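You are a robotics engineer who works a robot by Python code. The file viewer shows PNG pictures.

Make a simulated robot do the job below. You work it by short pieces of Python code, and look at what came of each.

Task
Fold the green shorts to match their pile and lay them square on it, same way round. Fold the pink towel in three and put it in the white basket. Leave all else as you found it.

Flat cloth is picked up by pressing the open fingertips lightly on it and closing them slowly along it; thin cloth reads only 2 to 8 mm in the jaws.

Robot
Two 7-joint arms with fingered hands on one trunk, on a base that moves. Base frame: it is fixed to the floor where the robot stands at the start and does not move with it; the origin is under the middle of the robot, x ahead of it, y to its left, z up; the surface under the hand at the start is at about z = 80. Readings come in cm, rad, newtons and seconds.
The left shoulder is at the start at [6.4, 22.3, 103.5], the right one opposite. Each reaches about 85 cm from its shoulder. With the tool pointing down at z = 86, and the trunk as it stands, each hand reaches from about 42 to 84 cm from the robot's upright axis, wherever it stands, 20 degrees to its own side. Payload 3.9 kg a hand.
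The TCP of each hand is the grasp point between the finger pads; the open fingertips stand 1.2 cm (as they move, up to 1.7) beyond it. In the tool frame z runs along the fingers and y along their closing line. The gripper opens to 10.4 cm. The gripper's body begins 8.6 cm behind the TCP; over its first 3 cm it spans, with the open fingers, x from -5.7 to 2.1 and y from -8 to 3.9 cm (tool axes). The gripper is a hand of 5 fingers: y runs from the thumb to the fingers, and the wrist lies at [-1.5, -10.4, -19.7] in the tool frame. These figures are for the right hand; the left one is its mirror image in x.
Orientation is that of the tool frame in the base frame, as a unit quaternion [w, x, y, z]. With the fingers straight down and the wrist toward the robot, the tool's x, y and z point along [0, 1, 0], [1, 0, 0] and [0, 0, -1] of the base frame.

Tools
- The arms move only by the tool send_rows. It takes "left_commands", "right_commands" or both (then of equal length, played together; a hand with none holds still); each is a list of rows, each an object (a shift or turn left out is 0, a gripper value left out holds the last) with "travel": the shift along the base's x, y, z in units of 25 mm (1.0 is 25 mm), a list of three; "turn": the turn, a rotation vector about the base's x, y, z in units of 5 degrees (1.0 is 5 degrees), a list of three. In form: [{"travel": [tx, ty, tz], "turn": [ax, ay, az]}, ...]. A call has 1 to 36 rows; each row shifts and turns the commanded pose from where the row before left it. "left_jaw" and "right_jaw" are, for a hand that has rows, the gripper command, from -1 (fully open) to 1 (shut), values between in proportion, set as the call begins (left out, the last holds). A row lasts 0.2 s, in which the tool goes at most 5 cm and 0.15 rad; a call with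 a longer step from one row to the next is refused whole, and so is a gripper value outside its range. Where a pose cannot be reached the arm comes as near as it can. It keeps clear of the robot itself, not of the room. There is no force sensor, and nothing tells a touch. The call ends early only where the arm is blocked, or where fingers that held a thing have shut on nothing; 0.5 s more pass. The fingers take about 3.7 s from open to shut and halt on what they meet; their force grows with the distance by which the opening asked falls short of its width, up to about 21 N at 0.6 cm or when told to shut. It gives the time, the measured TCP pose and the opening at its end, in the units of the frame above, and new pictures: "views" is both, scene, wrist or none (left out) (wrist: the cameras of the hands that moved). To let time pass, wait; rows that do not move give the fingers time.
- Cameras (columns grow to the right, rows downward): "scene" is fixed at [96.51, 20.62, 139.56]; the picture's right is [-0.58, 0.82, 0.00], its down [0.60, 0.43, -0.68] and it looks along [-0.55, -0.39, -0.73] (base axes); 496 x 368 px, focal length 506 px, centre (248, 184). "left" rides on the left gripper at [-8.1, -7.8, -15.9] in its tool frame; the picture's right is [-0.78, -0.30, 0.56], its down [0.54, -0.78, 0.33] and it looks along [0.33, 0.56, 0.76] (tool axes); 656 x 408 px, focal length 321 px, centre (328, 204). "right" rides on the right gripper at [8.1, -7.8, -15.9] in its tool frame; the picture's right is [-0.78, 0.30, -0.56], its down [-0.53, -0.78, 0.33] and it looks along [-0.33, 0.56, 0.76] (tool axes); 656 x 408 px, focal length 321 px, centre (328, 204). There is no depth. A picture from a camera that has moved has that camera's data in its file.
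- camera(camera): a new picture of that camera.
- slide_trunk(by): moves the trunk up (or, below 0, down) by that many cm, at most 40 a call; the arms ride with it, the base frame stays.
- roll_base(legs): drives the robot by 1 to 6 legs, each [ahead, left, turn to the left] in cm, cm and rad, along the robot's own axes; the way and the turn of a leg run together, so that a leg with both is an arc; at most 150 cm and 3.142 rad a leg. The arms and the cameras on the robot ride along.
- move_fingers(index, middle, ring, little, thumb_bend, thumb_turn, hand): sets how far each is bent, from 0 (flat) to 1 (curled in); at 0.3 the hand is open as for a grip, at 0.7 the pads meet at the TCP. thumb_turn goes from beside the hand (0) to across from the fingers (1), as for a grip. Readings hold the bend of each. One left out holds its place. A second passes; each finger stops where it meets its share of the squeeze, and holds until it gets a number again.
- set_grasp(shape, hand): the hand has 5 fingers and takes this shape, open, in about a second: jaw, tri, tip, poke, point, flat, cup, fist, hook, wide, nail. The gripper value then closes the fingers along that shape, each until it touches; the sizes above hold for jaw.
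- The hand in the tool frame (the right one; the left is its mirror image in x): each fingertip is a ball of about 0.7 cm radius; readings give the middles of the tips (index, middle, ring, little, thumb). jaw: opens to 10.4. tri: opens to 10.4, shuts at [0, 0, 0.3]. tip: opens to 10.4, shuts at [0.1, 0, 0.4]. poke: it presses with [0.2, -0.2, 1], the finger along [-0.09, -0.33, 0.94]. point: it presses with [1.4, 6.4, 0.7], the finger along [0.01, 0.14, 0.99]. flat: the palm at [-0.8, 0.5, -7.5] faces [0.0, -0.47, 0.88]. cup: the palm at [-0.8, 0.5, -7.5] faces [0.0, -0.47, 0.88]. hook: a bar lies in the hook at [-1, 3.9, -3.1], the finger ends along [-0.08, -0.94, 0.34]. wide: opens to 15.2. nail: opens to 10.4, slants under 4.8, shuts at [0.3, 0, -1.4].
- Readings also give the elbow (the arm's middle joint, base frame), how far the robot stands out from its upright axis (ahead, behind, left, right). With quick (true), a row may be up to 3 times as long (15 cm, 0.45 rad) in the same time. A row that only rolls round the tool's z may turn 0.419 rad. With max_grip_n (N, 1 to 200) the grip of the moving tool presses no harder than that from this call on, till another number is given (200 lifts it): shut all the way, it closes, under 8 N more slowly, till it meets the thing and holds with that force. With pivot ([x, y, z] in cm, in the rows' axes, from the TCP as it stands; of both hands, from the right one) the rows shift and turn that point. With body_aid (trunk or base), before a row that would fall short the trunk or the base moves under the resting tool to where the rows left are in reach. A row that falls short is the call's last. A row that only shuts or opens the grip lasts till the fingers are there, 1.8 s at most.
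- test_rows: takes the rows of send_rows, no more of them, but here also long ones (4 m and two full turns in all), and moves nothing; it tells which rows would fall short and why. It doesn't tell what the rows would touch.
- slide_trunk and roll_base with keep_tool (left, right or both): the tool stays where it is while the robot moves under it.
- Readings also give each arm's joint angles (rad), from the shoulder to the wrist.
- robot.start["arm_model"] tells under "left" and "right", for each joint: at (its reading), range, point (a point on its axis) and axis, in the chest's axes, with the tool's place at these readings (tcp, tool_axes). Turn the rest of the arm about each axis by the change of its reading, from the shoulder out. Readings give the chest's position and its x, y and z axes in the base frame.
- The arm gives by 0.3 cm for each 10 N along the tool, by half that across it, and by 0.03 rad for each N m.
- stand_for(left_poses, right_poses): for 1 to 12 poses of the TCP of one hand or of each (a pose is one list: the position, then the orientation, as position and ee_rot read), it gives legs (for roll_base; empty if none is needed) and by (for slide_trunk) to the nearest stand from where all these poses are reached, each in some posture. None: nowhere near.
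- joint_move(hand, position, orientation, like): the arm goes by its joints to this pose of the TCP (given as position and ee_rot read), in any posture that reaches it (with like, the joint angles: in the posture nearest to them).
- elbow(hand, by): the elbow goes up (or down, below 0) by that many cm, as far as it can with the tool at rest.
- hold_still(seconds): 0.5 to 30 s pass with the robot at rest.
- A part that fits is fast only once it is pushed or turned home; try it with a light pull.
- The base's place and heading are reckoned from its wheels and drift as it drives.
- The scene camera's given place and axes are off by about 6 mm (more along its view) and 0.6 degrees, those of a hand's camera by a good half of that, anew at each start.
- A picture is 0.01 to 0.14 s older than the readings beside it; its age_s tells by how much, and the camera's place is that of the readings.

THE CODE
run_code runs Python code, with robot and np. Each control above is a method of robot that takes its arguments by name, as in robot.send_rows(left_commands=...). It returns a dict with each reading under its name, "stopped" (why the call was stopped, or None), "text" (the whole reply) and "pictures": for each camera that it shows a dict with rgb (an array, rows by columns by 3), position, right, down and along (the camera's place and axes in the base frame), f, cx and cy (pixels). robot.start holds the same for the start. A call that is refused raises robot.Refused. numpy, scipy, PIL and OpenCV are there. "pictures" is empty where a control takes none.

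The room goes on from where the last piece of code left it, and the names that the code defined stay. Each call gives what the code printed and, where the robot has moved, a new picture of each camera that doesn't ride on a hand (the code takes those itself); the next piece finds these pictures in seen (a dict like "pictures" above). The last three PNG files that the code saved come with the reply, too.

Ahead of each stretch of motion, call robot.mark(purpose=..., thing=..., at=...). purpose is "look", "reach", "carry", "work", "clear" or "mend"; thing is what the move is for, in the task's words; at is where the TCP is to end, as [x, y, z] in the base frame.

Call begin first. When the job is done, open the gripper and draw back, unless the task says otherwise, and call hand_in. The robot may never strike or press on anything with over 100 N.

Request:
begin()

```text
The code runs in /workdir/runs/start0.
time: 0.0
left_position: [58.73, 14.25, 99.92]
left_ee_rot: [-0.001, 0.706, 0.708, -0.001]
left_grip_width: 10.36
left_shape: jaw
left_bend: [0.3, 0.3, 0.3, 0.3, 0.3, 0.97]
left_fingertips: [[-0.63, 5.77, 0.33], [1.01, 5.89, 0.35], [2.83, 5.99, -0.03], [4.35, 5.7, -1.85], [0.07, -5.81, 0.14]]
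left_joint angles: [1.834, 0.599, -1.15, 1.674, 1.114, -1.682, 0.951]
left_elbow: [34.3, 39.2, 106.4]
right_position: [53.5, -23.75, 91.67]
right_ee_rot: [-0.001, 0.707, 0.707, -0.001]
right_grip_width: 10.36
right_shape: jaw
right_bend: [0.3, 0.3, 0.3, 0.3, 0.3, 0.97]
right_fingertips: [[0.52, 5.77, 0.3], [-1.08, 5.85, 0.37], [-2.83, 5.96, 0.01], [-4.28, 5.68, -1.89], [0.04, -5.9, 0.22]]
right_joint angles: [1.367, 0.867, -0.785, 2.0, -2.162, 1.707, -2.307]
right_elbow: [27.5, -46.4, 96.3]
trunk travel left (down, up): [-16.1, 23.0]
robot x, y, heading: [0.24, 0.03, 0.001]
stands out: [66.0, 43.0, 47.0, 54.0]
chest position: [2.7, -0.05, 104.19]
chest axes: [[0.9818, 0.0001, -0.19], [0.0, 1.0, 0.0005], [0.19, -0.0005, 0.9818]]
at 0 s; pictures: scene
```

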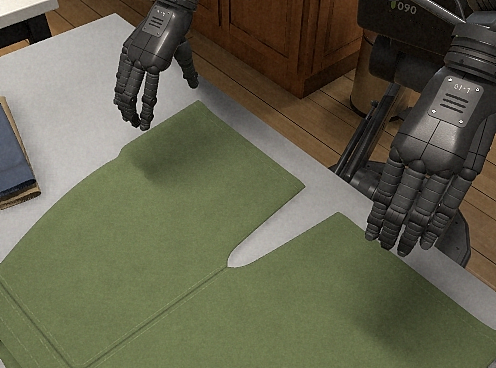

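```python
from PIL import Image
import os
print(os.getcwd())
print(robot.start.keys())
print(robot.start['arm_model'])
P={}
for c in ['scene','left','right']:
    r=robot.camera(camera=c)
    p=r['pictures'][c]; P[c]=p
    print(c,{k:v for k,v in p.items() if k!='rgb'})
    im=Image.fromarray(p['rgb']); im=im.resize((im.width*2,im.height*2),Image.LANCZOS); im.save(f'{c}0.png')
```

```text
/workdir/runs/start0
dict_keys(['stopped', 'text', 'time', 'left_position', 'left_ee_rot', 'left_grip_width', 'left_shape', 'left_bend', 'left_fingertips', 'left_joint angles', 'left_elbow', 'right_position', 'right_ee_rot', 'right_grip_width', 'right_shape', 'right_bend', 'right_fingertips', 'right_joint angles', 'right_elbow', 'trunk travel left (down, up)', 'robot x, y, heading', 'stands out', 'chest position', 'chest axes', 'pictures', 'arm_model'])
{'left': {'at': [1.83417, 0.59795, -1.15035, 1.6729, 1.11387, -1.68302, 0.95155], 'range': [[-1.15192, 2.96706], [-0.40143, 2.56563], [-2.56563, 2.56563], [0.03491, 2.51327], [-2.86234, 2.86234], [-2.00713, 2.00713], [-3.00197, 3.00197]], 'point': [[3.73, 15.4, 0.02], [3.73, 22.35, 0.02], [11.57, 27.89, 2.15], [30.63, 39.29, 8.18], [35.25, 32.44, 13.6], [41.53, 15.83, 23.97], [45.61, 15.83, 20.29]], 'axis': [[-0.0001, -1.0, 0.0005], [-0.2628, 0.0005, 0.9648], [-0.7975, -0.563, -0.217], [0.4616, -0.3377, -0.8203], [-0.3052, 0.8078, -0.5043], [-0.5439, -0.5826, -0.604], [-0.7426, -0.0011, 0.6697]], 'slides': [False, False, False, False, False, False, False], 'tcp': [55.54, 14.34, 6.59], 'tool_axes': [[-0.0025, 1.0, -0.0012], [0.9818, 0.0027, 0.19], [0.19, -0.0007, -0.9818]]}, 'right': {'at': [1.36589, 0.8676, -0.7854, 2.00102, -2.16159, 1.70658, -2.30715], 'range': [[-1.15192, 2.96706], [-0.40143, 2.56563], [-2.56563, 2.56563], [0.03491,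 2.51327], [-2.86234, 2.86234], [-2.00713, 2.00713], [-3.00197, 3.00197]], 'point': [[3.73, -15.31, 0.03], [3.73, -22.26, 0.04], [9.95, -29.75, -1.24], [25.82, -46.33, -3.04], [30.87, -40.24, 2.87], [37.97, -25.14, 14.9], [42.06, -25.15, 11.22]], 'axis': [[-0.0001, -1.0, 0.0005], [-0.201, -0.0004, -0.9796], [0.6334, -0.7629, -0.1296], [-0.3862, -0.4568, 0.8013], [0.3453, 0.734, 0.5848], [-0.4952, 0.6719, -0.5508], [0.7431, -0.0009, -0.6692]], 'slides': [False, False, False, False, False, False, False], 'tcp': [51.99, -23.66, -2.47], 'tool_axes': [[0.0009, 1.0, -0.0003], [0.9816, -0.0008, 0.1908], [0.1908, -0.0005, -0.9816]]}}
scene {'position': array([ 96.51,  20.62, 139.56]), 'right': array([-0.5793,  0.8151,  0.    ]), 'down': array([ 0.5983,  0.4252, -0.6792]), 'along': array([-0.5536, -0.3934, -0.734 ]), 'f': 505.5, 'cx': 248.0, 'cy': 184.0, 'age_s': 0.044}
left {'position': array([ 50.97,   6.12, 115.88]), 'right': array([-0.2961, -0.7765, -0.5563]), 'down': array([-0.7783,  0.5338, -0.3307]), 'along': array([ 0.5536,  0.3351, -0.7624]), 'f': 321.3, 'cx': 328.0, 'cy': 204.0, 'age_s': 0.028}
right {'position': array([ 45.77, -15.71, 107.49]), 'right': array([ 0.2952, -0.7771,  0.5559]), 'down': array([-0.7785, -0.5329, -0.3316]), 'along': array([ 0.554 , -0.3349, -0.7623]), 'f': 321.3, 'cx': 328.0, 'cy': 204.0, 'age_s': 0.024}
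at 0 s; pictures: scene0.png, left0.png, right0.png
```

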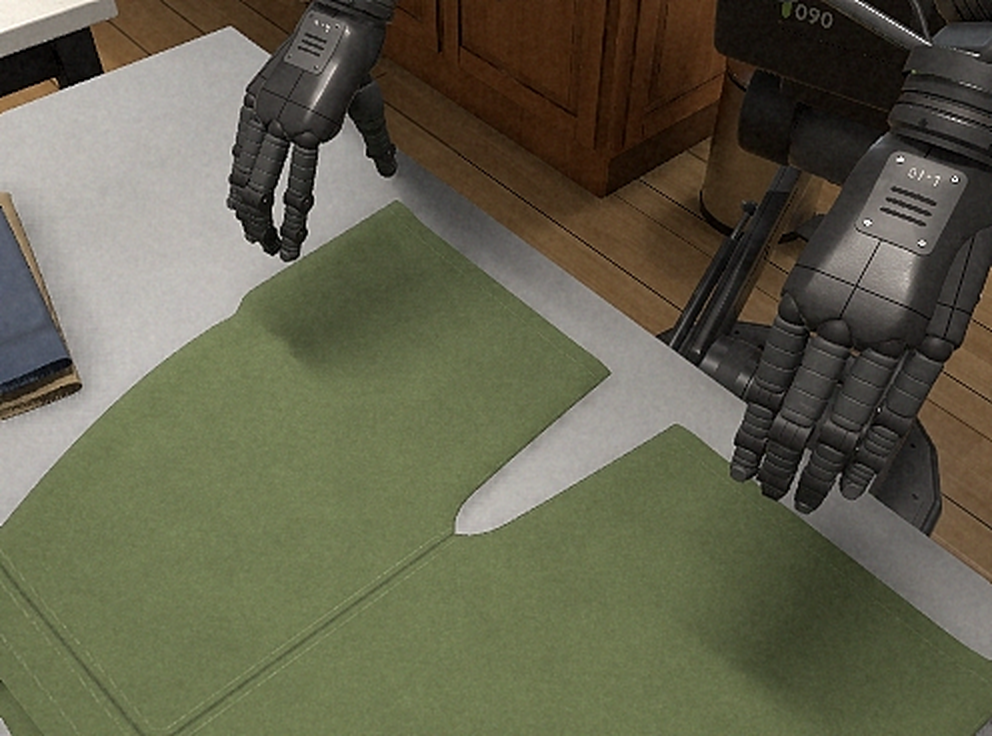

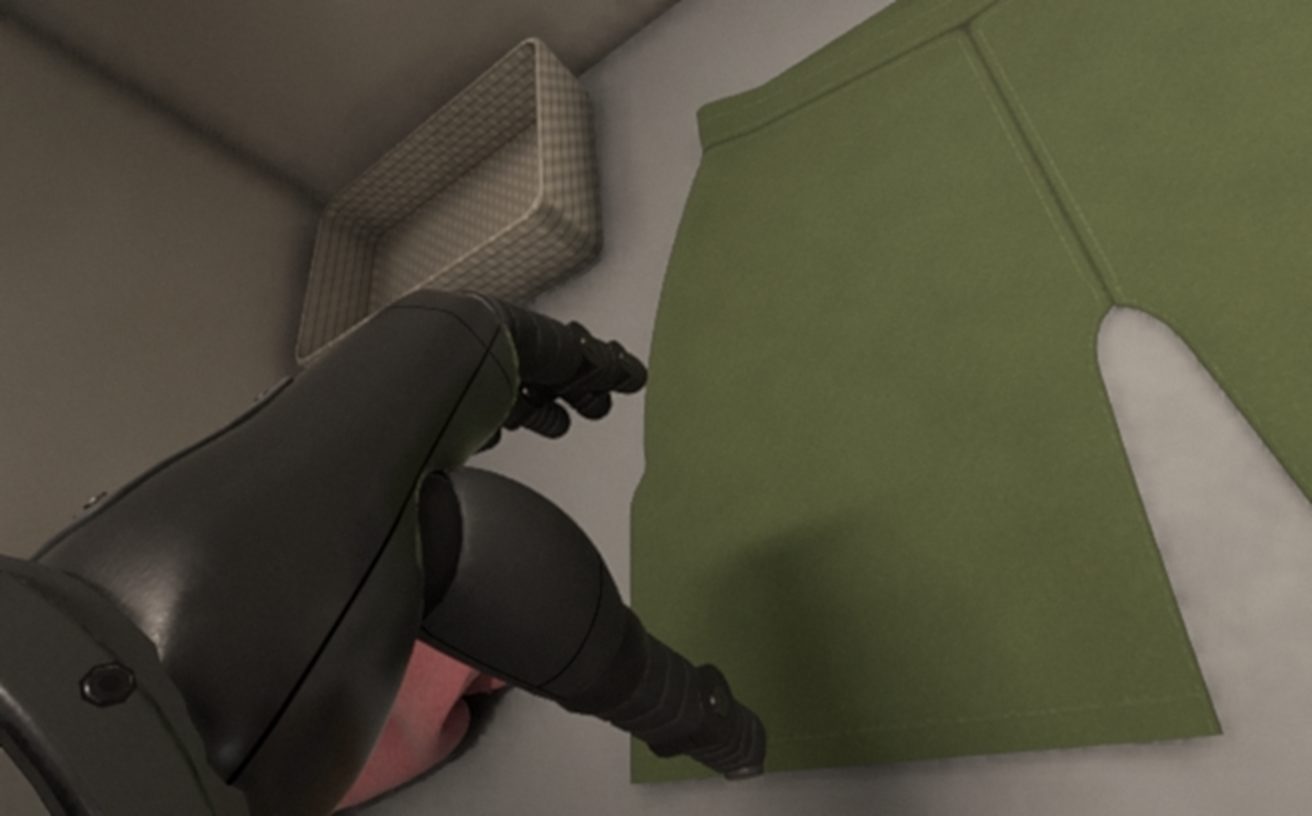

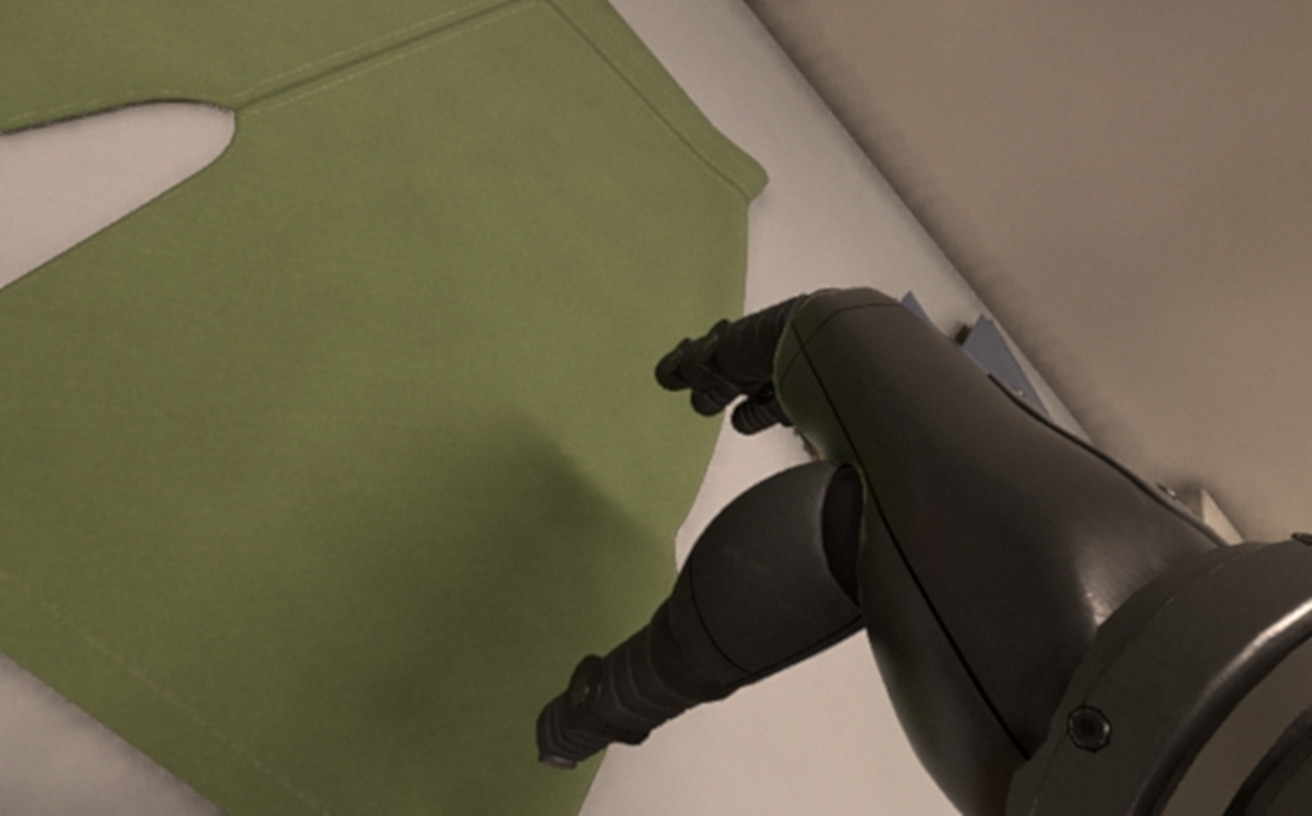

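```python
import cv2
from scipy.spatial.transform import Rotation as Rot
def ray(p,u,v):
    d=p['along']+p['right']*(u-p['cx'])/p['f']+p['down']*(v-p['cy'])/p['f']
    return d/np.linalg.norm(d)
def px2w(p,u,v,z=80.0):
    d=ray(p,u,v); t=(z-p['position'][2])/d[2]
    return p['position']+t*d
def w2px(p,X):
    d=np.asarray(X,float)-p['position']
    a=d@p['along']
    return np.stack([p['cx']+p['f']*(d@p['right'])/a, p['cy']+p['f']*(d@p['down'])/a],-1)
def ortho(p,z=80,xr=(30,115),yr=(-80,80),s=8,grid=True):
    # up = +x, left=+y
    H=int((xr[1]-xr[0])*s);W=int((yr[1]-yr[0])*s)
    xs=xr[1]-(np.arange(H)+.5)/s; ys=yr[1]-(np.arange(W)+.5)/s
    X=np.stack(np.broadcast_arrays(xs[:,None],ys[None,:],z+0*xs[:,None]),-1)
    uv=w2px(p,X); a=(X-p['position'])@p['along']
    uv[a<1]=-100
    im=cv2.remap(p['rgb'],uv[...,0].astype(np.float32),uv[...,1].astype(np.float32),cv2.INTER_CUBIC)
    if grid: im=addgrid(im,xr,yr,s)
    return im
def addgrid(im,xr,yr,s,step=10):
    im=im.copy(); o=im.copy()
    for x in range(int(np.ceil(xr[0]/step))*step,int(xr[1])+1,step):
        r=int((xr[1]-x)*s); cv2.line(o,(0,r),(im.shape[1],r),(255,255,0),1); cv2.putText(im,str(x),(2,r-2),0,0.45,(255,255,0),1);cv2.putText(o,str(x),(2,r-2),0,0.45,(255,255,0),1)
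    for y in range(int(np.ceil(yr[0]/step))*step,int(yr[1])+1,step):
        c=int((yr[1]-y)*s); cv2.line(o,(c,0),(c,im.shape[0]),(255,255,0),1); cv2.putText(im,str(y),(c+2,12),0,0.45,(255,255,0),1);cv2.putText(o,str(y),(c+2,12),0,0.45,(255,255,0),1)
    return cv2.addWeighted(im,0.65,o,0.35,0)
def save(im,n,k=1):
    im=Image.fromarray(im)
    if k!=1: im=im.resize((int(im.width*k),int(im.height*k)),Image.LANCZOS)
    im.save(n)
def tri(obs):
    A=np.zeros((3,3));b=np.zeros(3)
    for p,u,v in obs:
        d=ray(p,u,v);M=np.eye(3)-np.outer(d,d);A+=M;b+=M@p['position']
    X=np.linalg.solve(A,b)
    return X,[np.round(w2px(p,X)-[u,v],1) for p,u,v in obs]
for c in P: save(ortho(P[c]),f'o_{c}.png')
print(tri([(P['scene'],227.5,266.5),(P['left'],557.5,152.5),(P['right'],118,55)]))
print(tri([(P['scene'],338,212),(P['left'],611,367)]))
```

```text
(array([66.08919231, -4.02143731, 80.23936922]), [array([2.7, 1.3]), array([ 2.6, -2.4]), array([1.6, 0.3])])
(array([48.54245003,  3.77326127, 80.35031896]), [array([2.7, 0.7]), array([ 4.2, -3.5])])
at 0 s; pictures: o_scene.png, o_left.png, o_right.png
```

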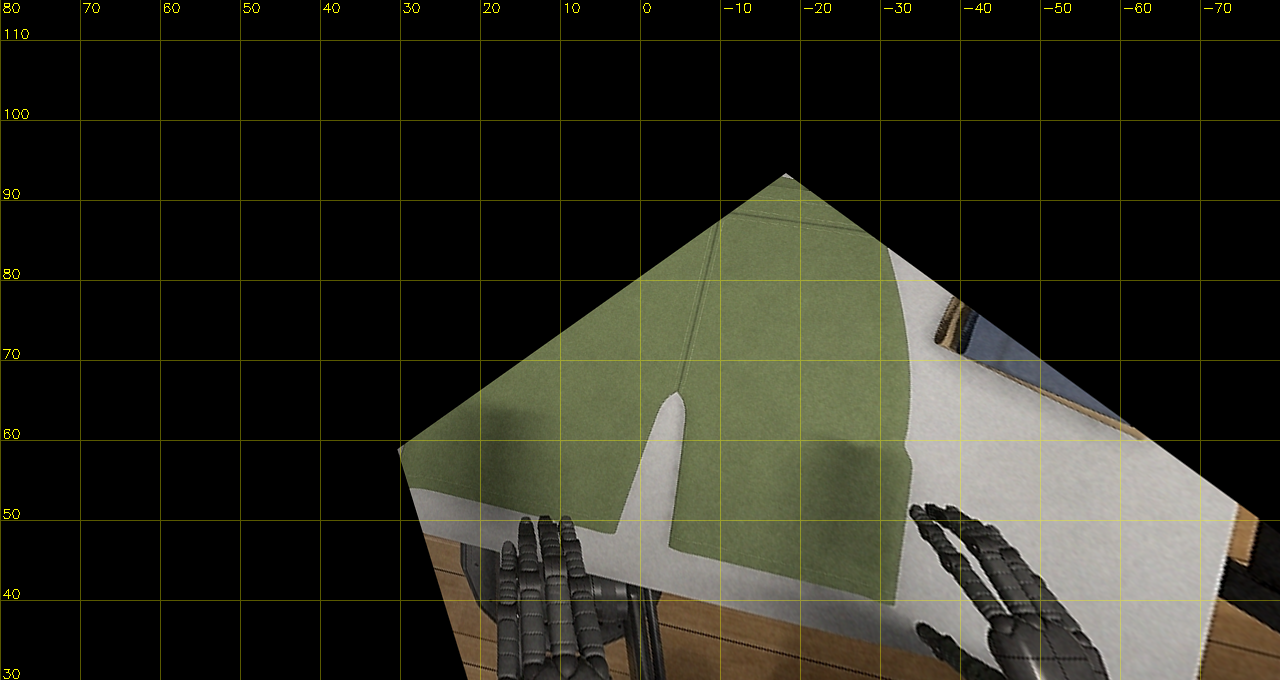

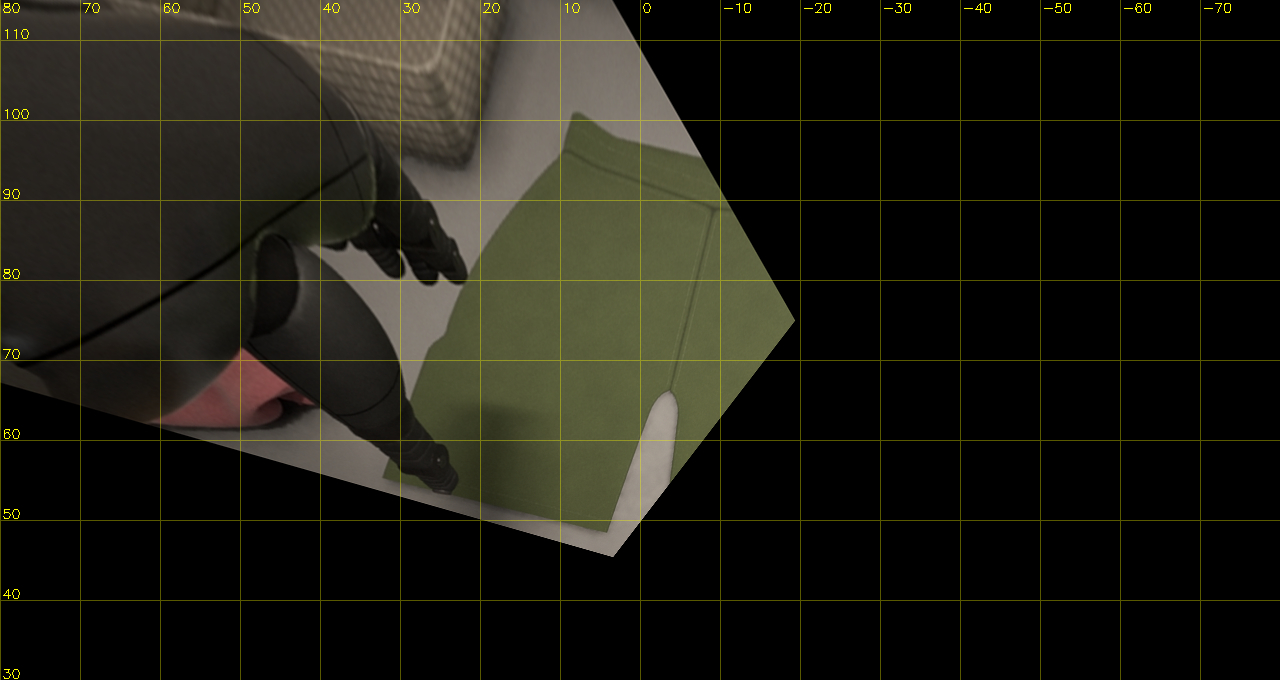

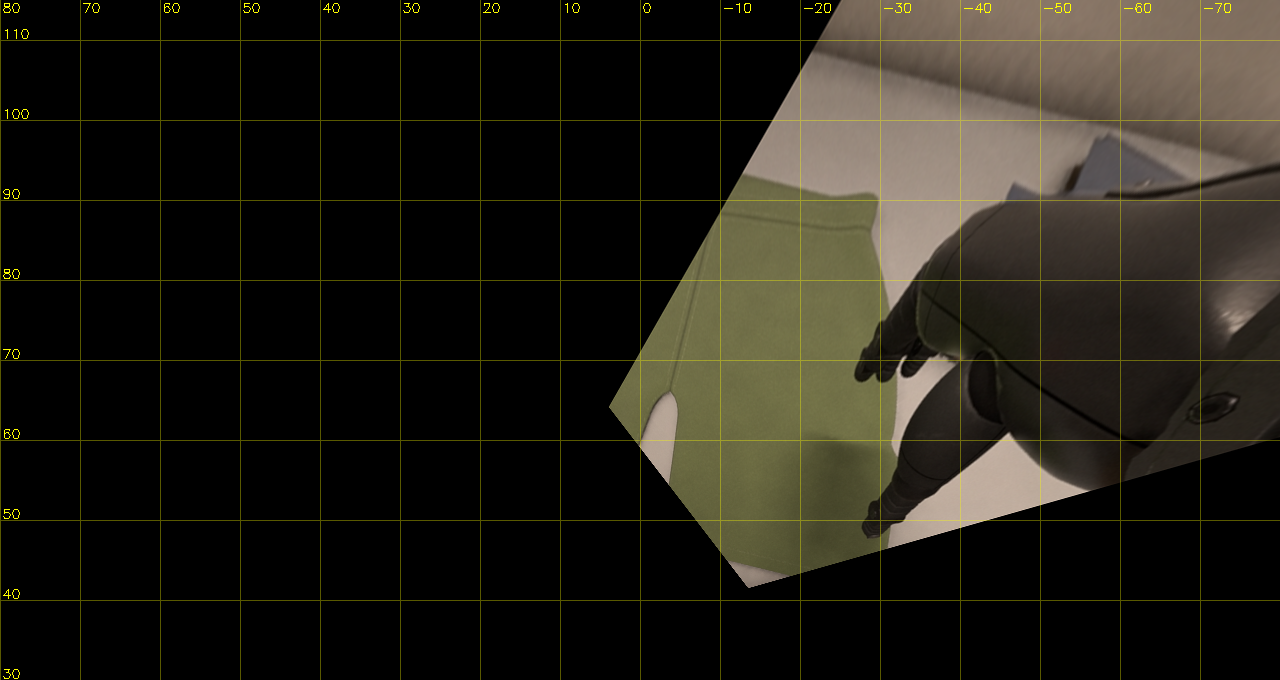

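```python
save(P['scene']['rgb'][80:225,0:80],'a.png',7)
save(P['right']['rgb'][130:290,370:640],'b.png',5)
save(P['left']['rgb'][0:220,120:380],'c.png',4)
```

```text
at 0 s; pictures: a.png, b.png, c.png
```

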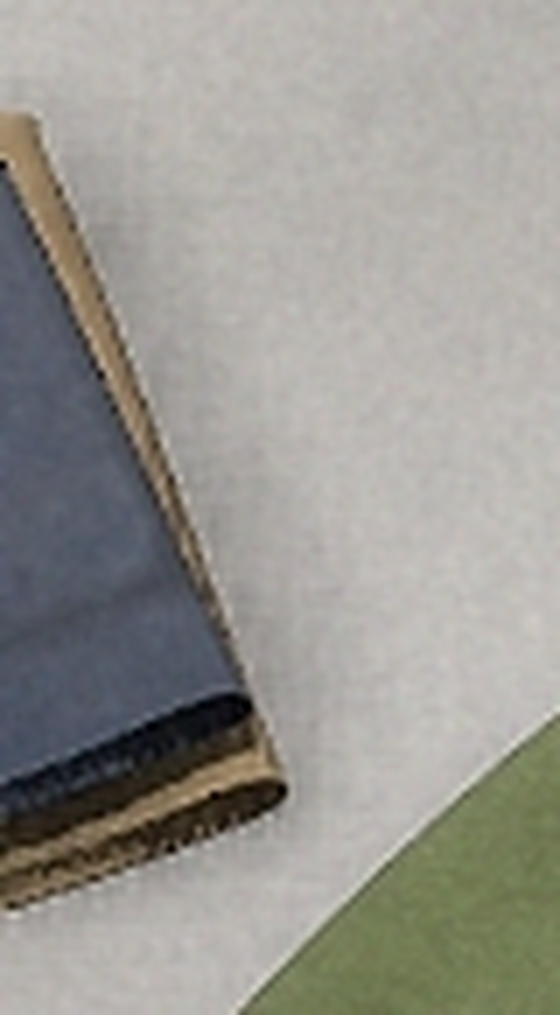

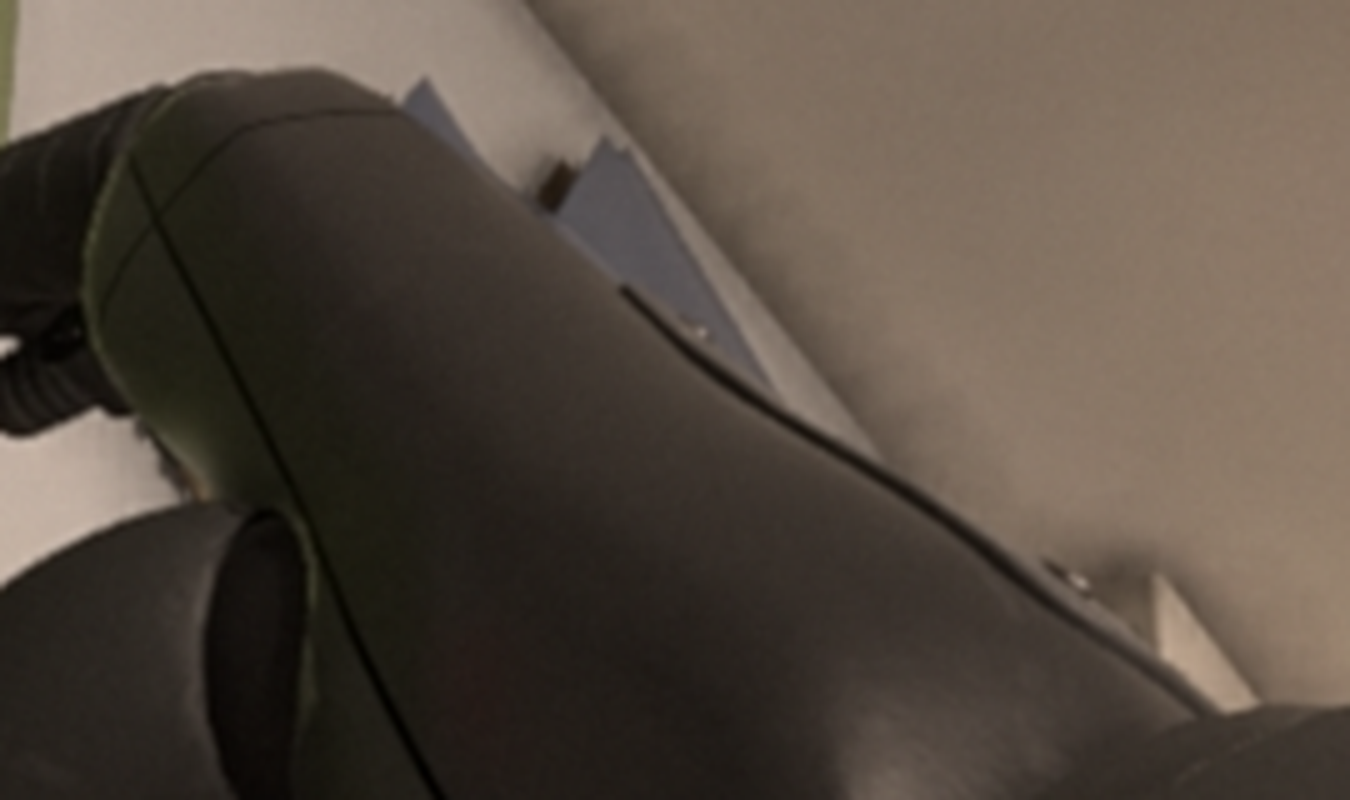

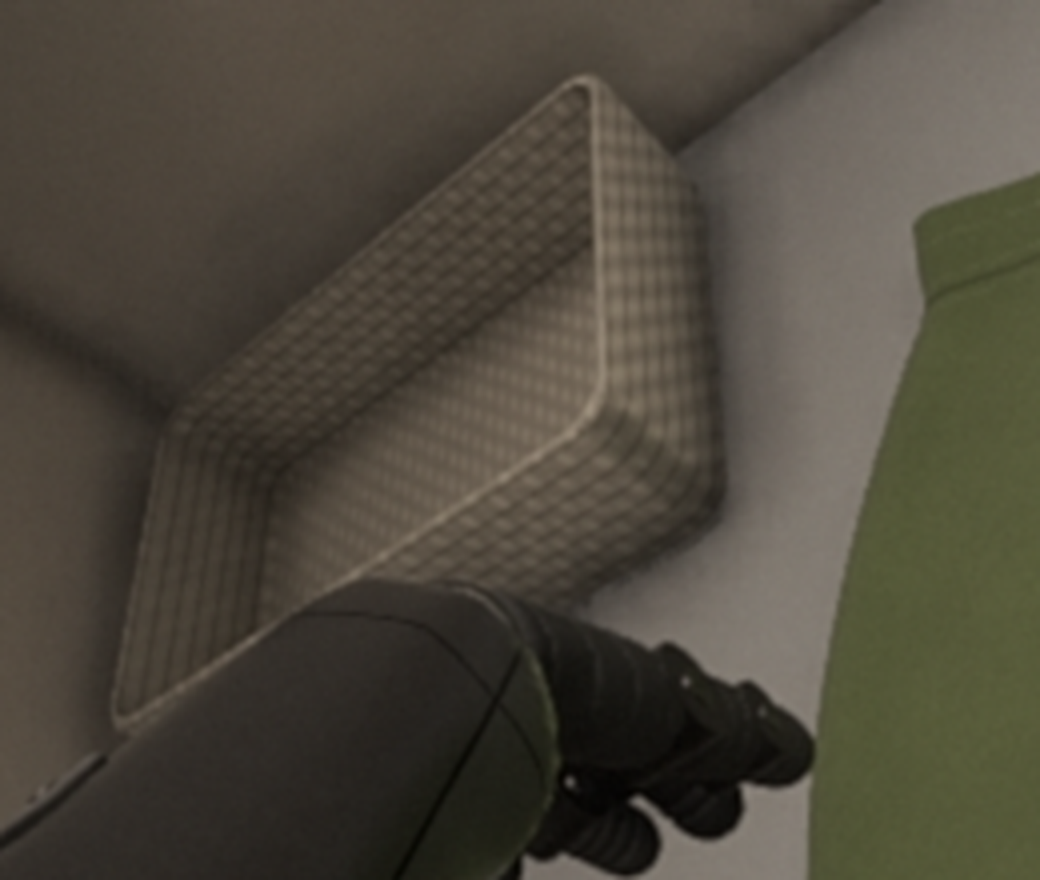

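```python
R0=np.array([[0,1,0],[1,0,0],[0,0,-1.]])
def q2R(q): return Rot.from_quat([q[1],q[2],q[3],q[0]]).as_matrix()
def R2q(R):
    q=Rot.from_matrix(R).as_quat(); return [float(q[3]),float(q[0]),float(q[1]),float(q[2])]
def Rz(d): return Rot.from_euler('z',d,degrees=True).as_matrix()
def Rax(ax,d): 
    ax=np.asarray(ax,float); return Rot.from_rotvec(ax/np.linalg.norm(ax)*np.radians(d)).as_matrix()
def ori(yaw=0,pitch=0,roll=0):
    # pitch>0: fingers point forward (away from wrist side); roll>0: fingers point to the left
    return Rz(yaw)@Rax([0,1,0],-pitch)@Rax([1,0,0],roll)@R0
S=dict(robot.start)
cmd={h:(np.array(S[h+'_position'],float),q2R(S[h+'_ee_rot'])) for h in ['left','right']}
def sync(hs=('left','right')):
    for h in hs: cmd[h]=(np.array(S[h+'_position'],float),q2R(S[h+'_ee_rot']))
def upd(r):
    for k,v in r.items():
        if k not in('pictures',): S[k]=v
def show():
    print('t',S['time'],'stopped',S['stopped'],'base',S['robot x, y, heading'],'chest',S['chest position'],'trunk',S['trunk travel left (down, up)'])
    for h in ['left','right']:
        e=Rot.from_matrix(q2R(S[h+'_ee_rot'])@cmd[h][1].T).magnitude()
        print(h,S[h+'_position'],'cmd',np.round(cmd[h][0],2),'rot err %.3f'%e,'w',S[h+'_grip_width'],'q',S[h+'_joint angles'],'elb',S[h+'_elbow'])
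def seg(p0,Ra,p1,Rb,n,ease=False):
    rv=Rot.from_matrix(Rb@Ra.T).as_rotvec(); out=[]
    for i in range(1,n+1):
        t=i/n
        if ease: t=0.5*t+0.5*(3*t*t-2*t**3)
        out.append((p0+(np.asarray(p1,float)-p0)*t,Rot.from_rotvec(rv*t).as_matrix()@Ra))
    return out
def nsteps(p0,Ra,p1,Rb,v=3.5,w=0.11):
    return int(max(1,np.ceil(np.linalg.norm(np.asarray(p1)-p0)/v),np.ceil(Rot.from_matrix(Rb@Ra.T).magnitude()/w)))
def torows(h,poses,start=None):
    p,R=start or cmd[h]; rows=[]
    for p1,R1 in poses:
        rows.append({'travel':[float(x) for x in (np.asarray(p1)-p)/2.5],'turn':[float(x) for x in np.degrees(Rot.from_matrix(R1@R.T).as_rotvec())/5]})
        p,R=np.asarray(p1,float),R1
    return rows
def play(L=None,R=None,test=False,**kw):
    a={}
    if L is not None and R is not None:
        n=max(len(L),len(R)); L=L+[L[-1]]*(n-len(L)); R=R+[R[-1]]*(n-len(R))
    if L is not None: a['left_commands']=torows('left',L)
    if R is not None: a['right_commands']=torows('right',R)
    if test:
        r=robot.test_rows(**a); print(r['text']); return r
    r=robot.send_rows(**a,**kw); upd(r)
    if L is not None: cmd['left']=(np.asarray(L[-1][0],float),L[-1][1])
    if R is not None: cmd['right']=(np.asarray(R[-1][0],float),R[-1][1])
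    if r['stopped']: print('STOPPED',r['stopped'])
    return r
def line(h,p,R=None,n=None,v=3.5,start=None):
    p0,Ra=start or cmd[h]
    R=Ra if R is None else R
    return seg(p0,Ra,np.asarray(p,float),R,n or nsteps(p0,Ra,p,R,v),ease=True)
CAM={'left':([-8.1,-7.8,-15.9],),'right':([8.1,-7.8,-15.9],)}
camrel={}
for h in ['left','right']:
    p,R=cmd[h]; c=P[h]
    camrel[h]=dict(position=R.T@(c['position']-p),right=R.T@c['right'],down=R.T@c['down'],along=R.T@c['along'])
def camat(h,p,R):
    c=camrel[h]
    return dict(position=np.asarray(p)+R@c['position'],right=R@c['right'],down=R@c['down'],along=R@c['along'],f=321.3,cx=328,cy=204)
def pic(c):
    return robot.camera(camera=c)['pictures'][c]
pile=np.array([[72,-37,82],[60,-63,82],[85,-75,82],[97,-50,82.]])
tow=np.array([[61,38,80],[65,75,80],[100,70,80],[95,22,80],[125,40,90.]])
for p,R in [([62,-48,108],ori(-30,0,0)),([62,-52,108],ori(-25,0,0)),([66,-52,106],ori(-35,-10,0))]:
    print(np.round(w2px(camat('right',p,R),pile)))
for p,R in [([62,48,112],ori(30,0,0)),([62,45,112],ori(40,0,0))]:
    print(np.round(w2px(camat('left',p,R),tow)))
play(line('left',[62,45,112],ori(40),n=12),line('right',[62,-52,108],ori(-25),n=12),test=True);
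```

```text
[[102. 222.]
 [313. 308.]
 [351. 165.]
 [216.  74.]]
[[ 68. 209.]
 [288. 319.]
 [344. 174.]
 [210.  72.]]
[[ 73. 232.]
 [314. 303.]
 [358. 137.]
 [194.  38.]]
[[ 552.  327.]
 [ 308.  276.]
 [ 352.  110.]
 [ 687.   50.]
 [ 499. -103.]]
[[ 520.  334.]
 [ 304.  249.]
 [ 370.   90.]
 [ 726.   74.]
 [ 561. -128.]]
every row is in reach
left fingertips at the last pose, as now bent (base frame): [[66.7, 48.3, 111.8], [65.7, 49.7, 111.7], [64.7, 51.1, 112.1], [63.5, 52.0, 114.0], [57.4, 41.3, 111.9]]
right fingertips at the last pose, as now bent (base frame): [[67.4, -53.9, 107.8], [66.8, -55.5, 107.7], [66.1, -57.0, 108.1], [65.2, -58.3, 110.0], [56.6, -49.5, 107.9]]
at 0 s; pictures: scene
```

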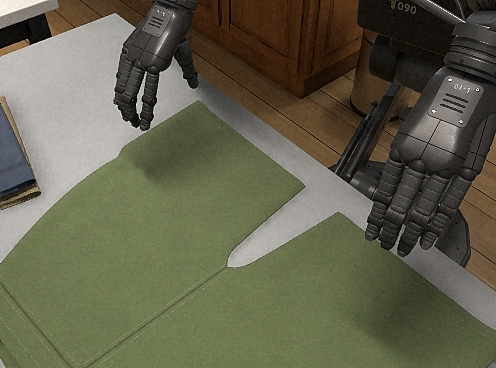

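```python
tp,tR=[62,-50,106],ori(-42)
print(np.round(w2px(camat('right',tp,tR),pile)))
robot.mark(purpose='look',thing='pile of shorts',at=tp)
r=play(R=line('right',tp,tR,n=11)); show()
p=pic('right'); P['r1']=p
save(p['rgb'],'a.png',2); save(ortho(p,z=82,xr=(50,105),yr=(-90,-20),s=16),'b.png')
```

```text
[[ 52. 243.]
 [307. 288.]
 [321. 131.]
 [151.  49.]]
t 3.4 stopped None base [0.24, 0.03, 0.001] chest [2.72, -0.11, 104.19] trunk [-16.1, 23.0]
left [58.69, 14.17, 99.92] cmd [58.73 14.25 99.92] rot err 0.002 w 10.36 q [1.834, 0.597, -1.15, 1.674, 1.115, -1.684, 0.953] elb [34.3, 39.2, 106.4]
right [61.92, -49.95, 106.14] cmd [ 62. -50. 106.] rot err 0.004 w 10.36 q [1.897, 0.853, -0.958, 1.086, -2.358, 1.77, -2.466] elb [28.7, -45.9, 107.8]
at 3 s; pictures: scene, a.png, b.png
```

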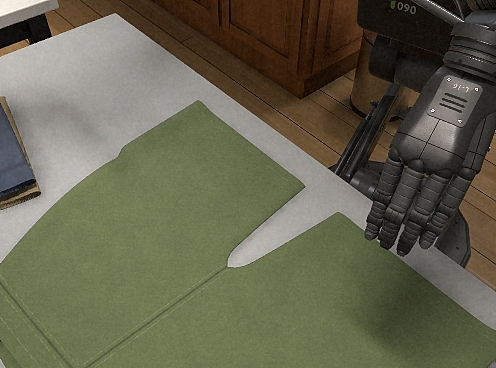

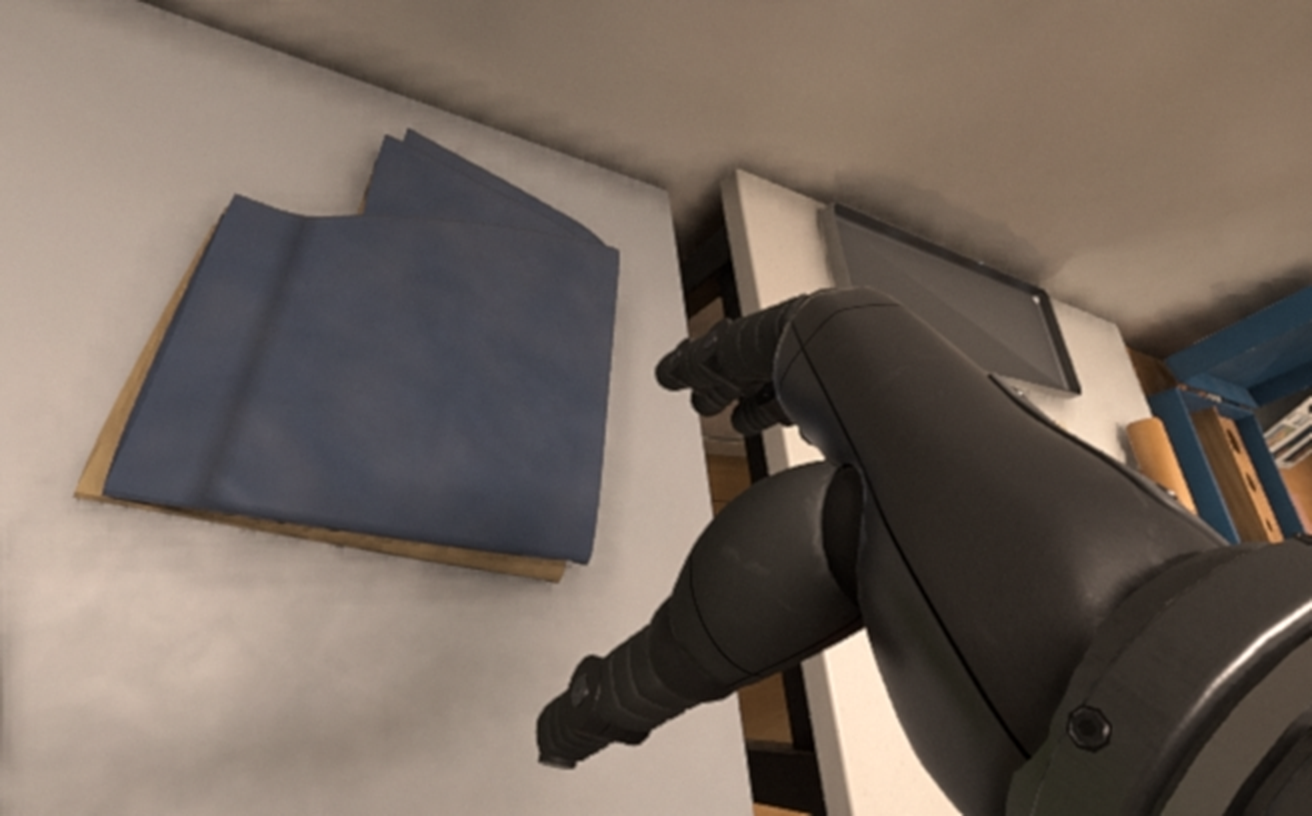

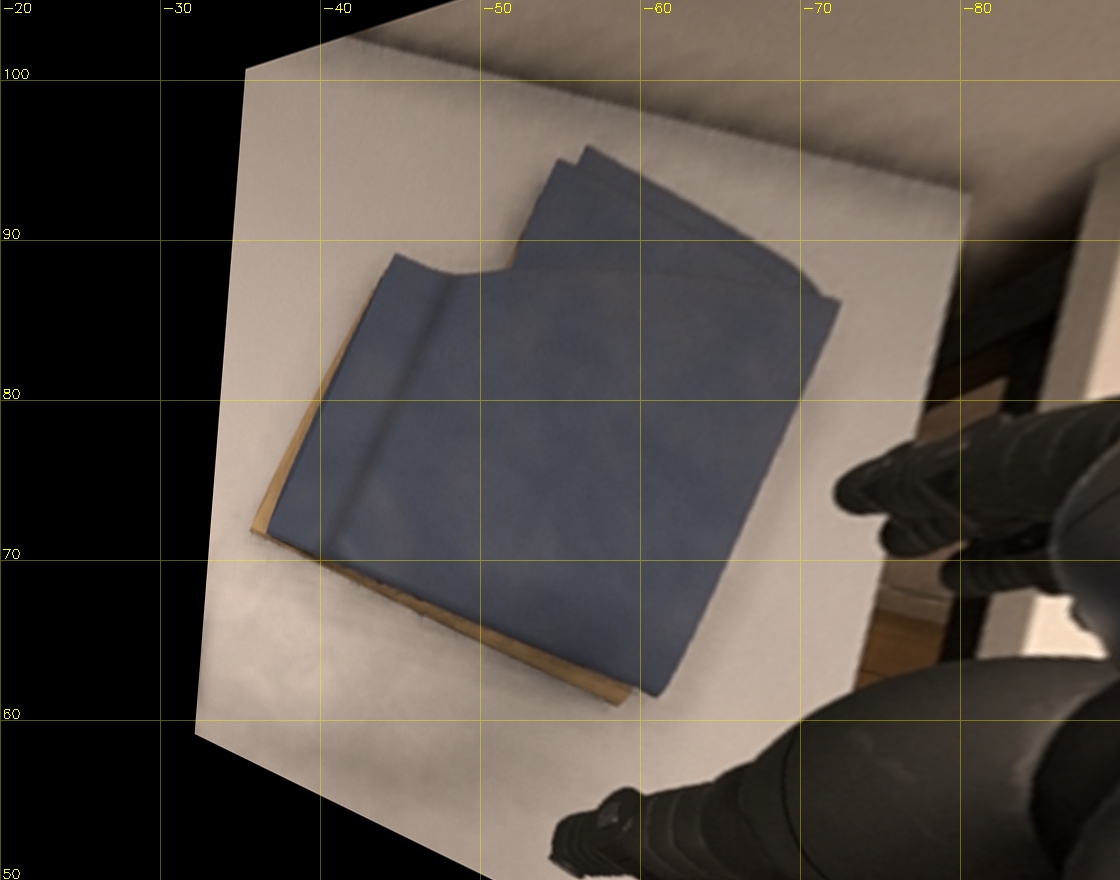

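```python
P['s1']=seen['scene']; s=P['s1']
im=s['rgb'][0:320,280:496].astype(float); im=(255*(im/255)**0.55).astype(np.uint8); save(im,'a.png',4)
r1=P['r1']; im=r1['rgb'][40:310,20:330].astype(float); im=np.clip((im-20)*2,0,255).astype(np.uint8); save(im,'b.png',4)
for uv in [(468,255),(468,225),(440,185),(370,163),(335,168),(380,85),(358,25),(400,55)]:
    print(uv,[np.round(px2w(s,*uv,z=z),1).tolist() for z in (5,20,40,60,80,95)])
for uv in [(115,14),(330,168),(495,291),(0,58)]: print('table',np.round(px2w(s,*uv),1))
print('pile corners')
print(tri([(s,40,193),(r1,38,248)])); print(tri([(s,35,181),(r1,52,247)])); print(tri([(s,5,97),(r1,279,291)]))
```

```text
(468, 255) [[-20.6, 24.0, 5.0], [-7.5, 23.7, 20.0], [9.9, 23.1, 40.0], [27.3, 22.6, 60.0], [44.7, 22.1, 80.0], [57.7, 21.8, 95.0]]
(468, 225) [[-32.6, 19.9, 5.0], [-18.2, 20.0, 20.0], [1.0, 20.1, 40.0], [20.2, 20.2, 60.0], [39.4, 20.3, 80.0], [53.8, 20.4, 95.0]]
(440, 185) [[-44.8, 5.4, 5.0], [-29.1, 7.1, 20.0], [-8.1, 9.4, 40.0], [12.9, 11.6, 60.0], [33.9, 13.9, 80.0], [49.7, 15.6, 95.0]]
(370, 163) [[-40.4, -20.2, 5.0], [-25.2, -15.7, 20.0], [-4.8, -9.6, 40.0], [15.5, -3.5, 60.0], [35.9, 2.5, 80.0], [51.2, 7.1, 95.0]]
(335, 168) [[-30.4, -29.7, 5.0], [-16.3, -24.1, 20.0], [2.6, -16.6, 40.0], [21.4, -9.1, 60.0], [40.3, -1.7, 80.0], [54.5, 3.9, 95.0]]
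(380, 85) [[-87.5, -38.5, 5.0], [-67.0, -31.9, 20.0], [-39.7, -23.1, 40.0], [-12.3, -14.3, 60.0], [15.0, -5.5, 80.0], [35.6, 1.1, 95.0]]
(358, 25) [[-127.9, -69.8, 5.0], [-102.9, -59.7, 20.0], [-69.5, -46.3, 40.0], [-36.2, -32.9, 60.0], [-2.8, -19.4, 80.0], [22.2, -9.3, 95.0]]
(400, 55) [[-114.8, -41.0, 5.0], [-91.2, -34.1, 20.0], [-59.8, -25.0, 40.0], [-28.4, -15.8, 60.0], [3.0, -6.7, 80.0], [26.5, 0.2, 95.0]]
table [ 25.5 -67.8  80. ]
table [40.8 -2.3 80. ]
table [48.3 27.1 80. ]
table [ 52.4 -74.2  80. ]
pile corners
(array([ 72.33115414, -35.81727093,  80.94196663]), [array([ 2.3, -0.3]), array([ 1.8, -3.2])])
(array([ 71.80608988, -36.93042413,  82.51655056]), [array([ 2.2, -0.3]), array([ 1.8, -3.2])])
(array([ 61.13508513, -58.78099472,  82.23441246]), [array([ 2.3, -0. ]), array([ 1. , -2.9])])
at 3 s; pictures: a.png, b.png
```

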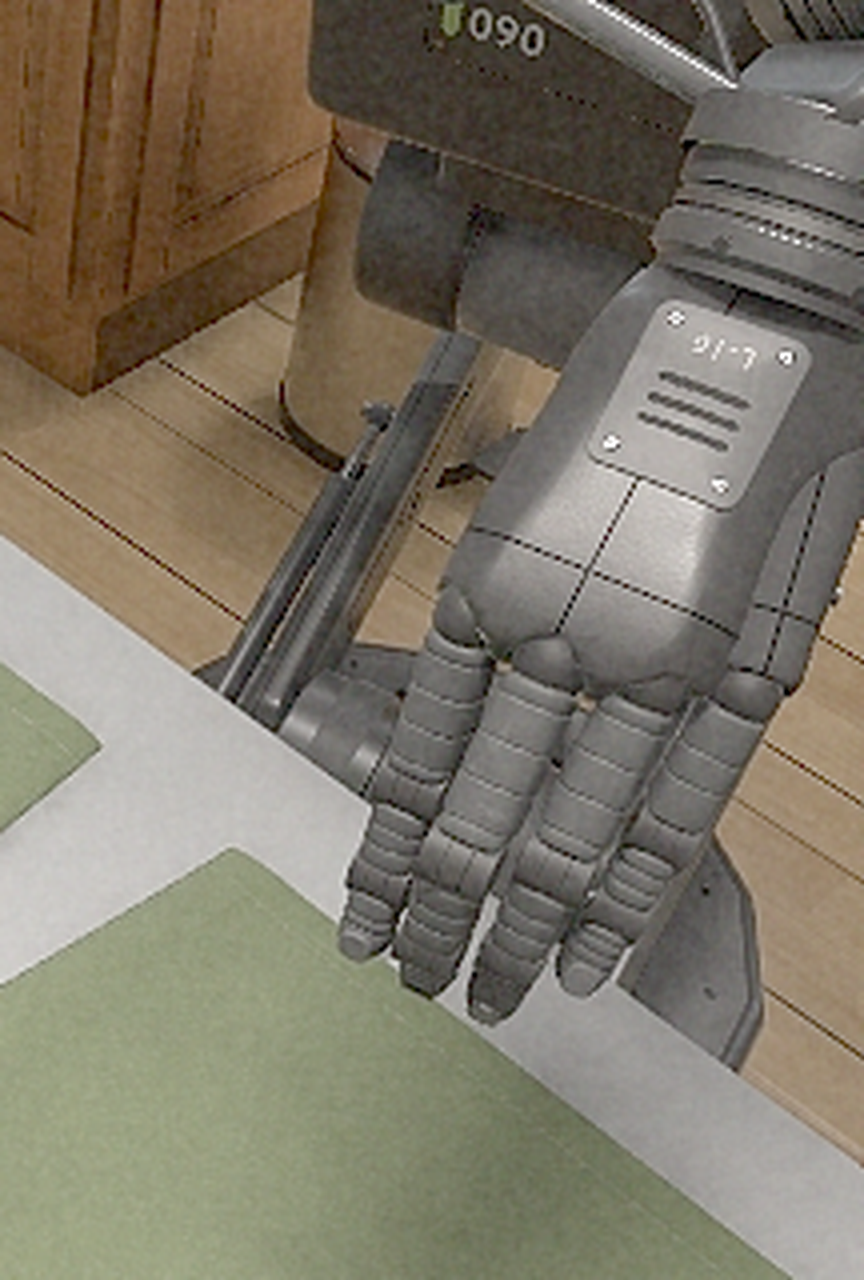

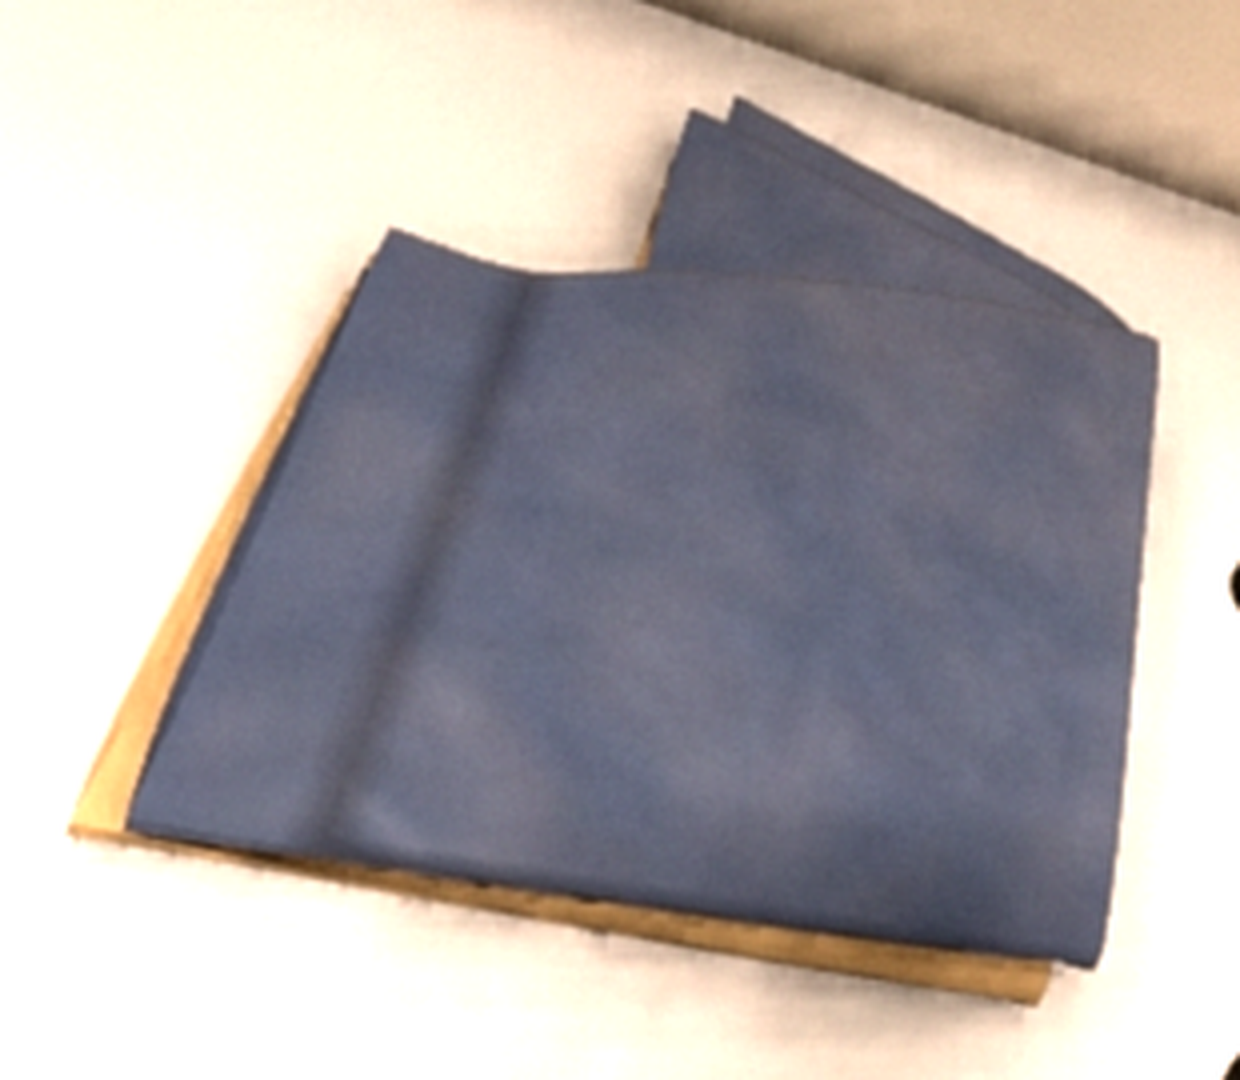

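```python
from scipy.optimize import least_squares
AM=robot.start['arm_model']
def fk(h,q):
    m=AM[h]; R=np.eye(3); t=np.zeros(3); pts=[]
    for i in range(7):
        a=np.array(m['axis'][i]); a/=np.linalg.norm(a); p=np.array(m['point'][i])
        pts.append(R@p+t)
        Ri=Rot.from_rotvec(a*(q[i]-m['at'][i])).as_matrix()
        t=t+R@(p-Ri@p); R=R@Ri
    return R@np.array(m['tcp'])+t, R@np.array(m['tool_axes']).T, np.array(pts)
def chest(S=S): return np.array(S['chest position']),np.array(S['chest axes']).T
cp,cR=chest()
p,R,pts=fk('right',S['right_joint angles']); print(cp+cR@p,S['right_position'], cp+cR@pts[3],S['right_elbow'])
def ik(h,p,R,ch,q0,wreg=0.02):
    cp,cR=ch; pl=cR.T@(np.asarray(p)-cp); Rl=cR.T@R
    lo,hi=np.array(AM[h]['range']).T
    q0=np.clip(q0,lo+.03,hi-.03)
    def f(q):
        a,b,_=fk(h,q)
        return np.r_[a-pl,20*Rot.from_matrix(b@Rl.T).as_rotvec(),wreg*(q-q0)]
    r=least_squares(f,q0,bounds=(lo+.02,hi-.02),max_nfev=40)
    return r.x,np.linalg.norm(r.fun[:6])
L0,Rr0=P['left'],P['right']
pts={'L hem out':(L0,315.5,391),'L hem in':(L0,611,367),'L waist':(L0,349,53),'crotchL':(L0,557.5,152.5),'wbC L':(L0,484,13),'crotchR':(Rr0,118,55),'R waist':(Rr0,384.5,89),'R wb':(Rr0,374,102),'L wb':(L0,352,75),
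 'sR hem out':(s,198.5,100),'sR hem in':(s,305,186),'sL hem in':(s,338,212),'s crotch':(s,227.5,266.5),'s notch':(s,117,158),'r notch':(Rr0,338,270)}
for k,(p,u,v) in pts.items(): print(k,np.round(px2w(p,u,v,80.2),1))
print(tri([(Rr0,455,145.5),(r1,118,97)]),tri([(Rr0,491,157),(r1,193,67)]))
for x in (80,88,96,104):
    print(x,robot.stand_for(left_poses=[[x,15,82]+R2q(ori(0))])['text'])
```

```text
[ 61.67281596 -49.826582   106.33274281] [61.92, -49.95, 106.14] [ 28.79373484 -45.96362714 107.73907587] [28.7, -45.9, 107.8]
L hem out [55.3 32.  80.2]
L hem in [48.4  4.2 80.2]
L waist [100.9   8.   80.2]
crotchL [66.  -3.7 80.2]
wbC L [88.2 -9.2 80.2]
crotchR [66.  -3.9 80.2]
R waist [ 90.  -29.7  80.2]
R wb [ 85.6 -28.8  80.2]
L wb [95.8  9.5 80.2]
sR hem out [ 39.5 -31.4  80.2]
sR hem in [46.8 -3.5 80.2]
sL hem in [48.5  3.3 80.2]
s crotch [66.1 -4.5 80.2]
s notch [ 59.6 -32.6  80.2]
r notch [ 59.3 -31.4  80.2]
(array([ 89.27772169, -44.85786363,  81.69418042]), [array([-0. , -0.2]), array([0.2, 0.2])]) (array([ 95.62880093, -55.31507754,  81.2182899 ]), [array([-0.1, -0.5]), array([0.4, 0.5])])
80 legs: [[15.0, 0.0, 0.0]]
by: 0.0
88 legs: [[22.5, 0.0, 0.0]]
by: 0.0
96 legs: [[30.0, 0.0, 0.0]]
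by: 0.0
104 legs: [[37.5, 7.5, 0.0], [0.0, 0.0, -0.262]]
by: 0.0
at 3 s; pictures: scene
```

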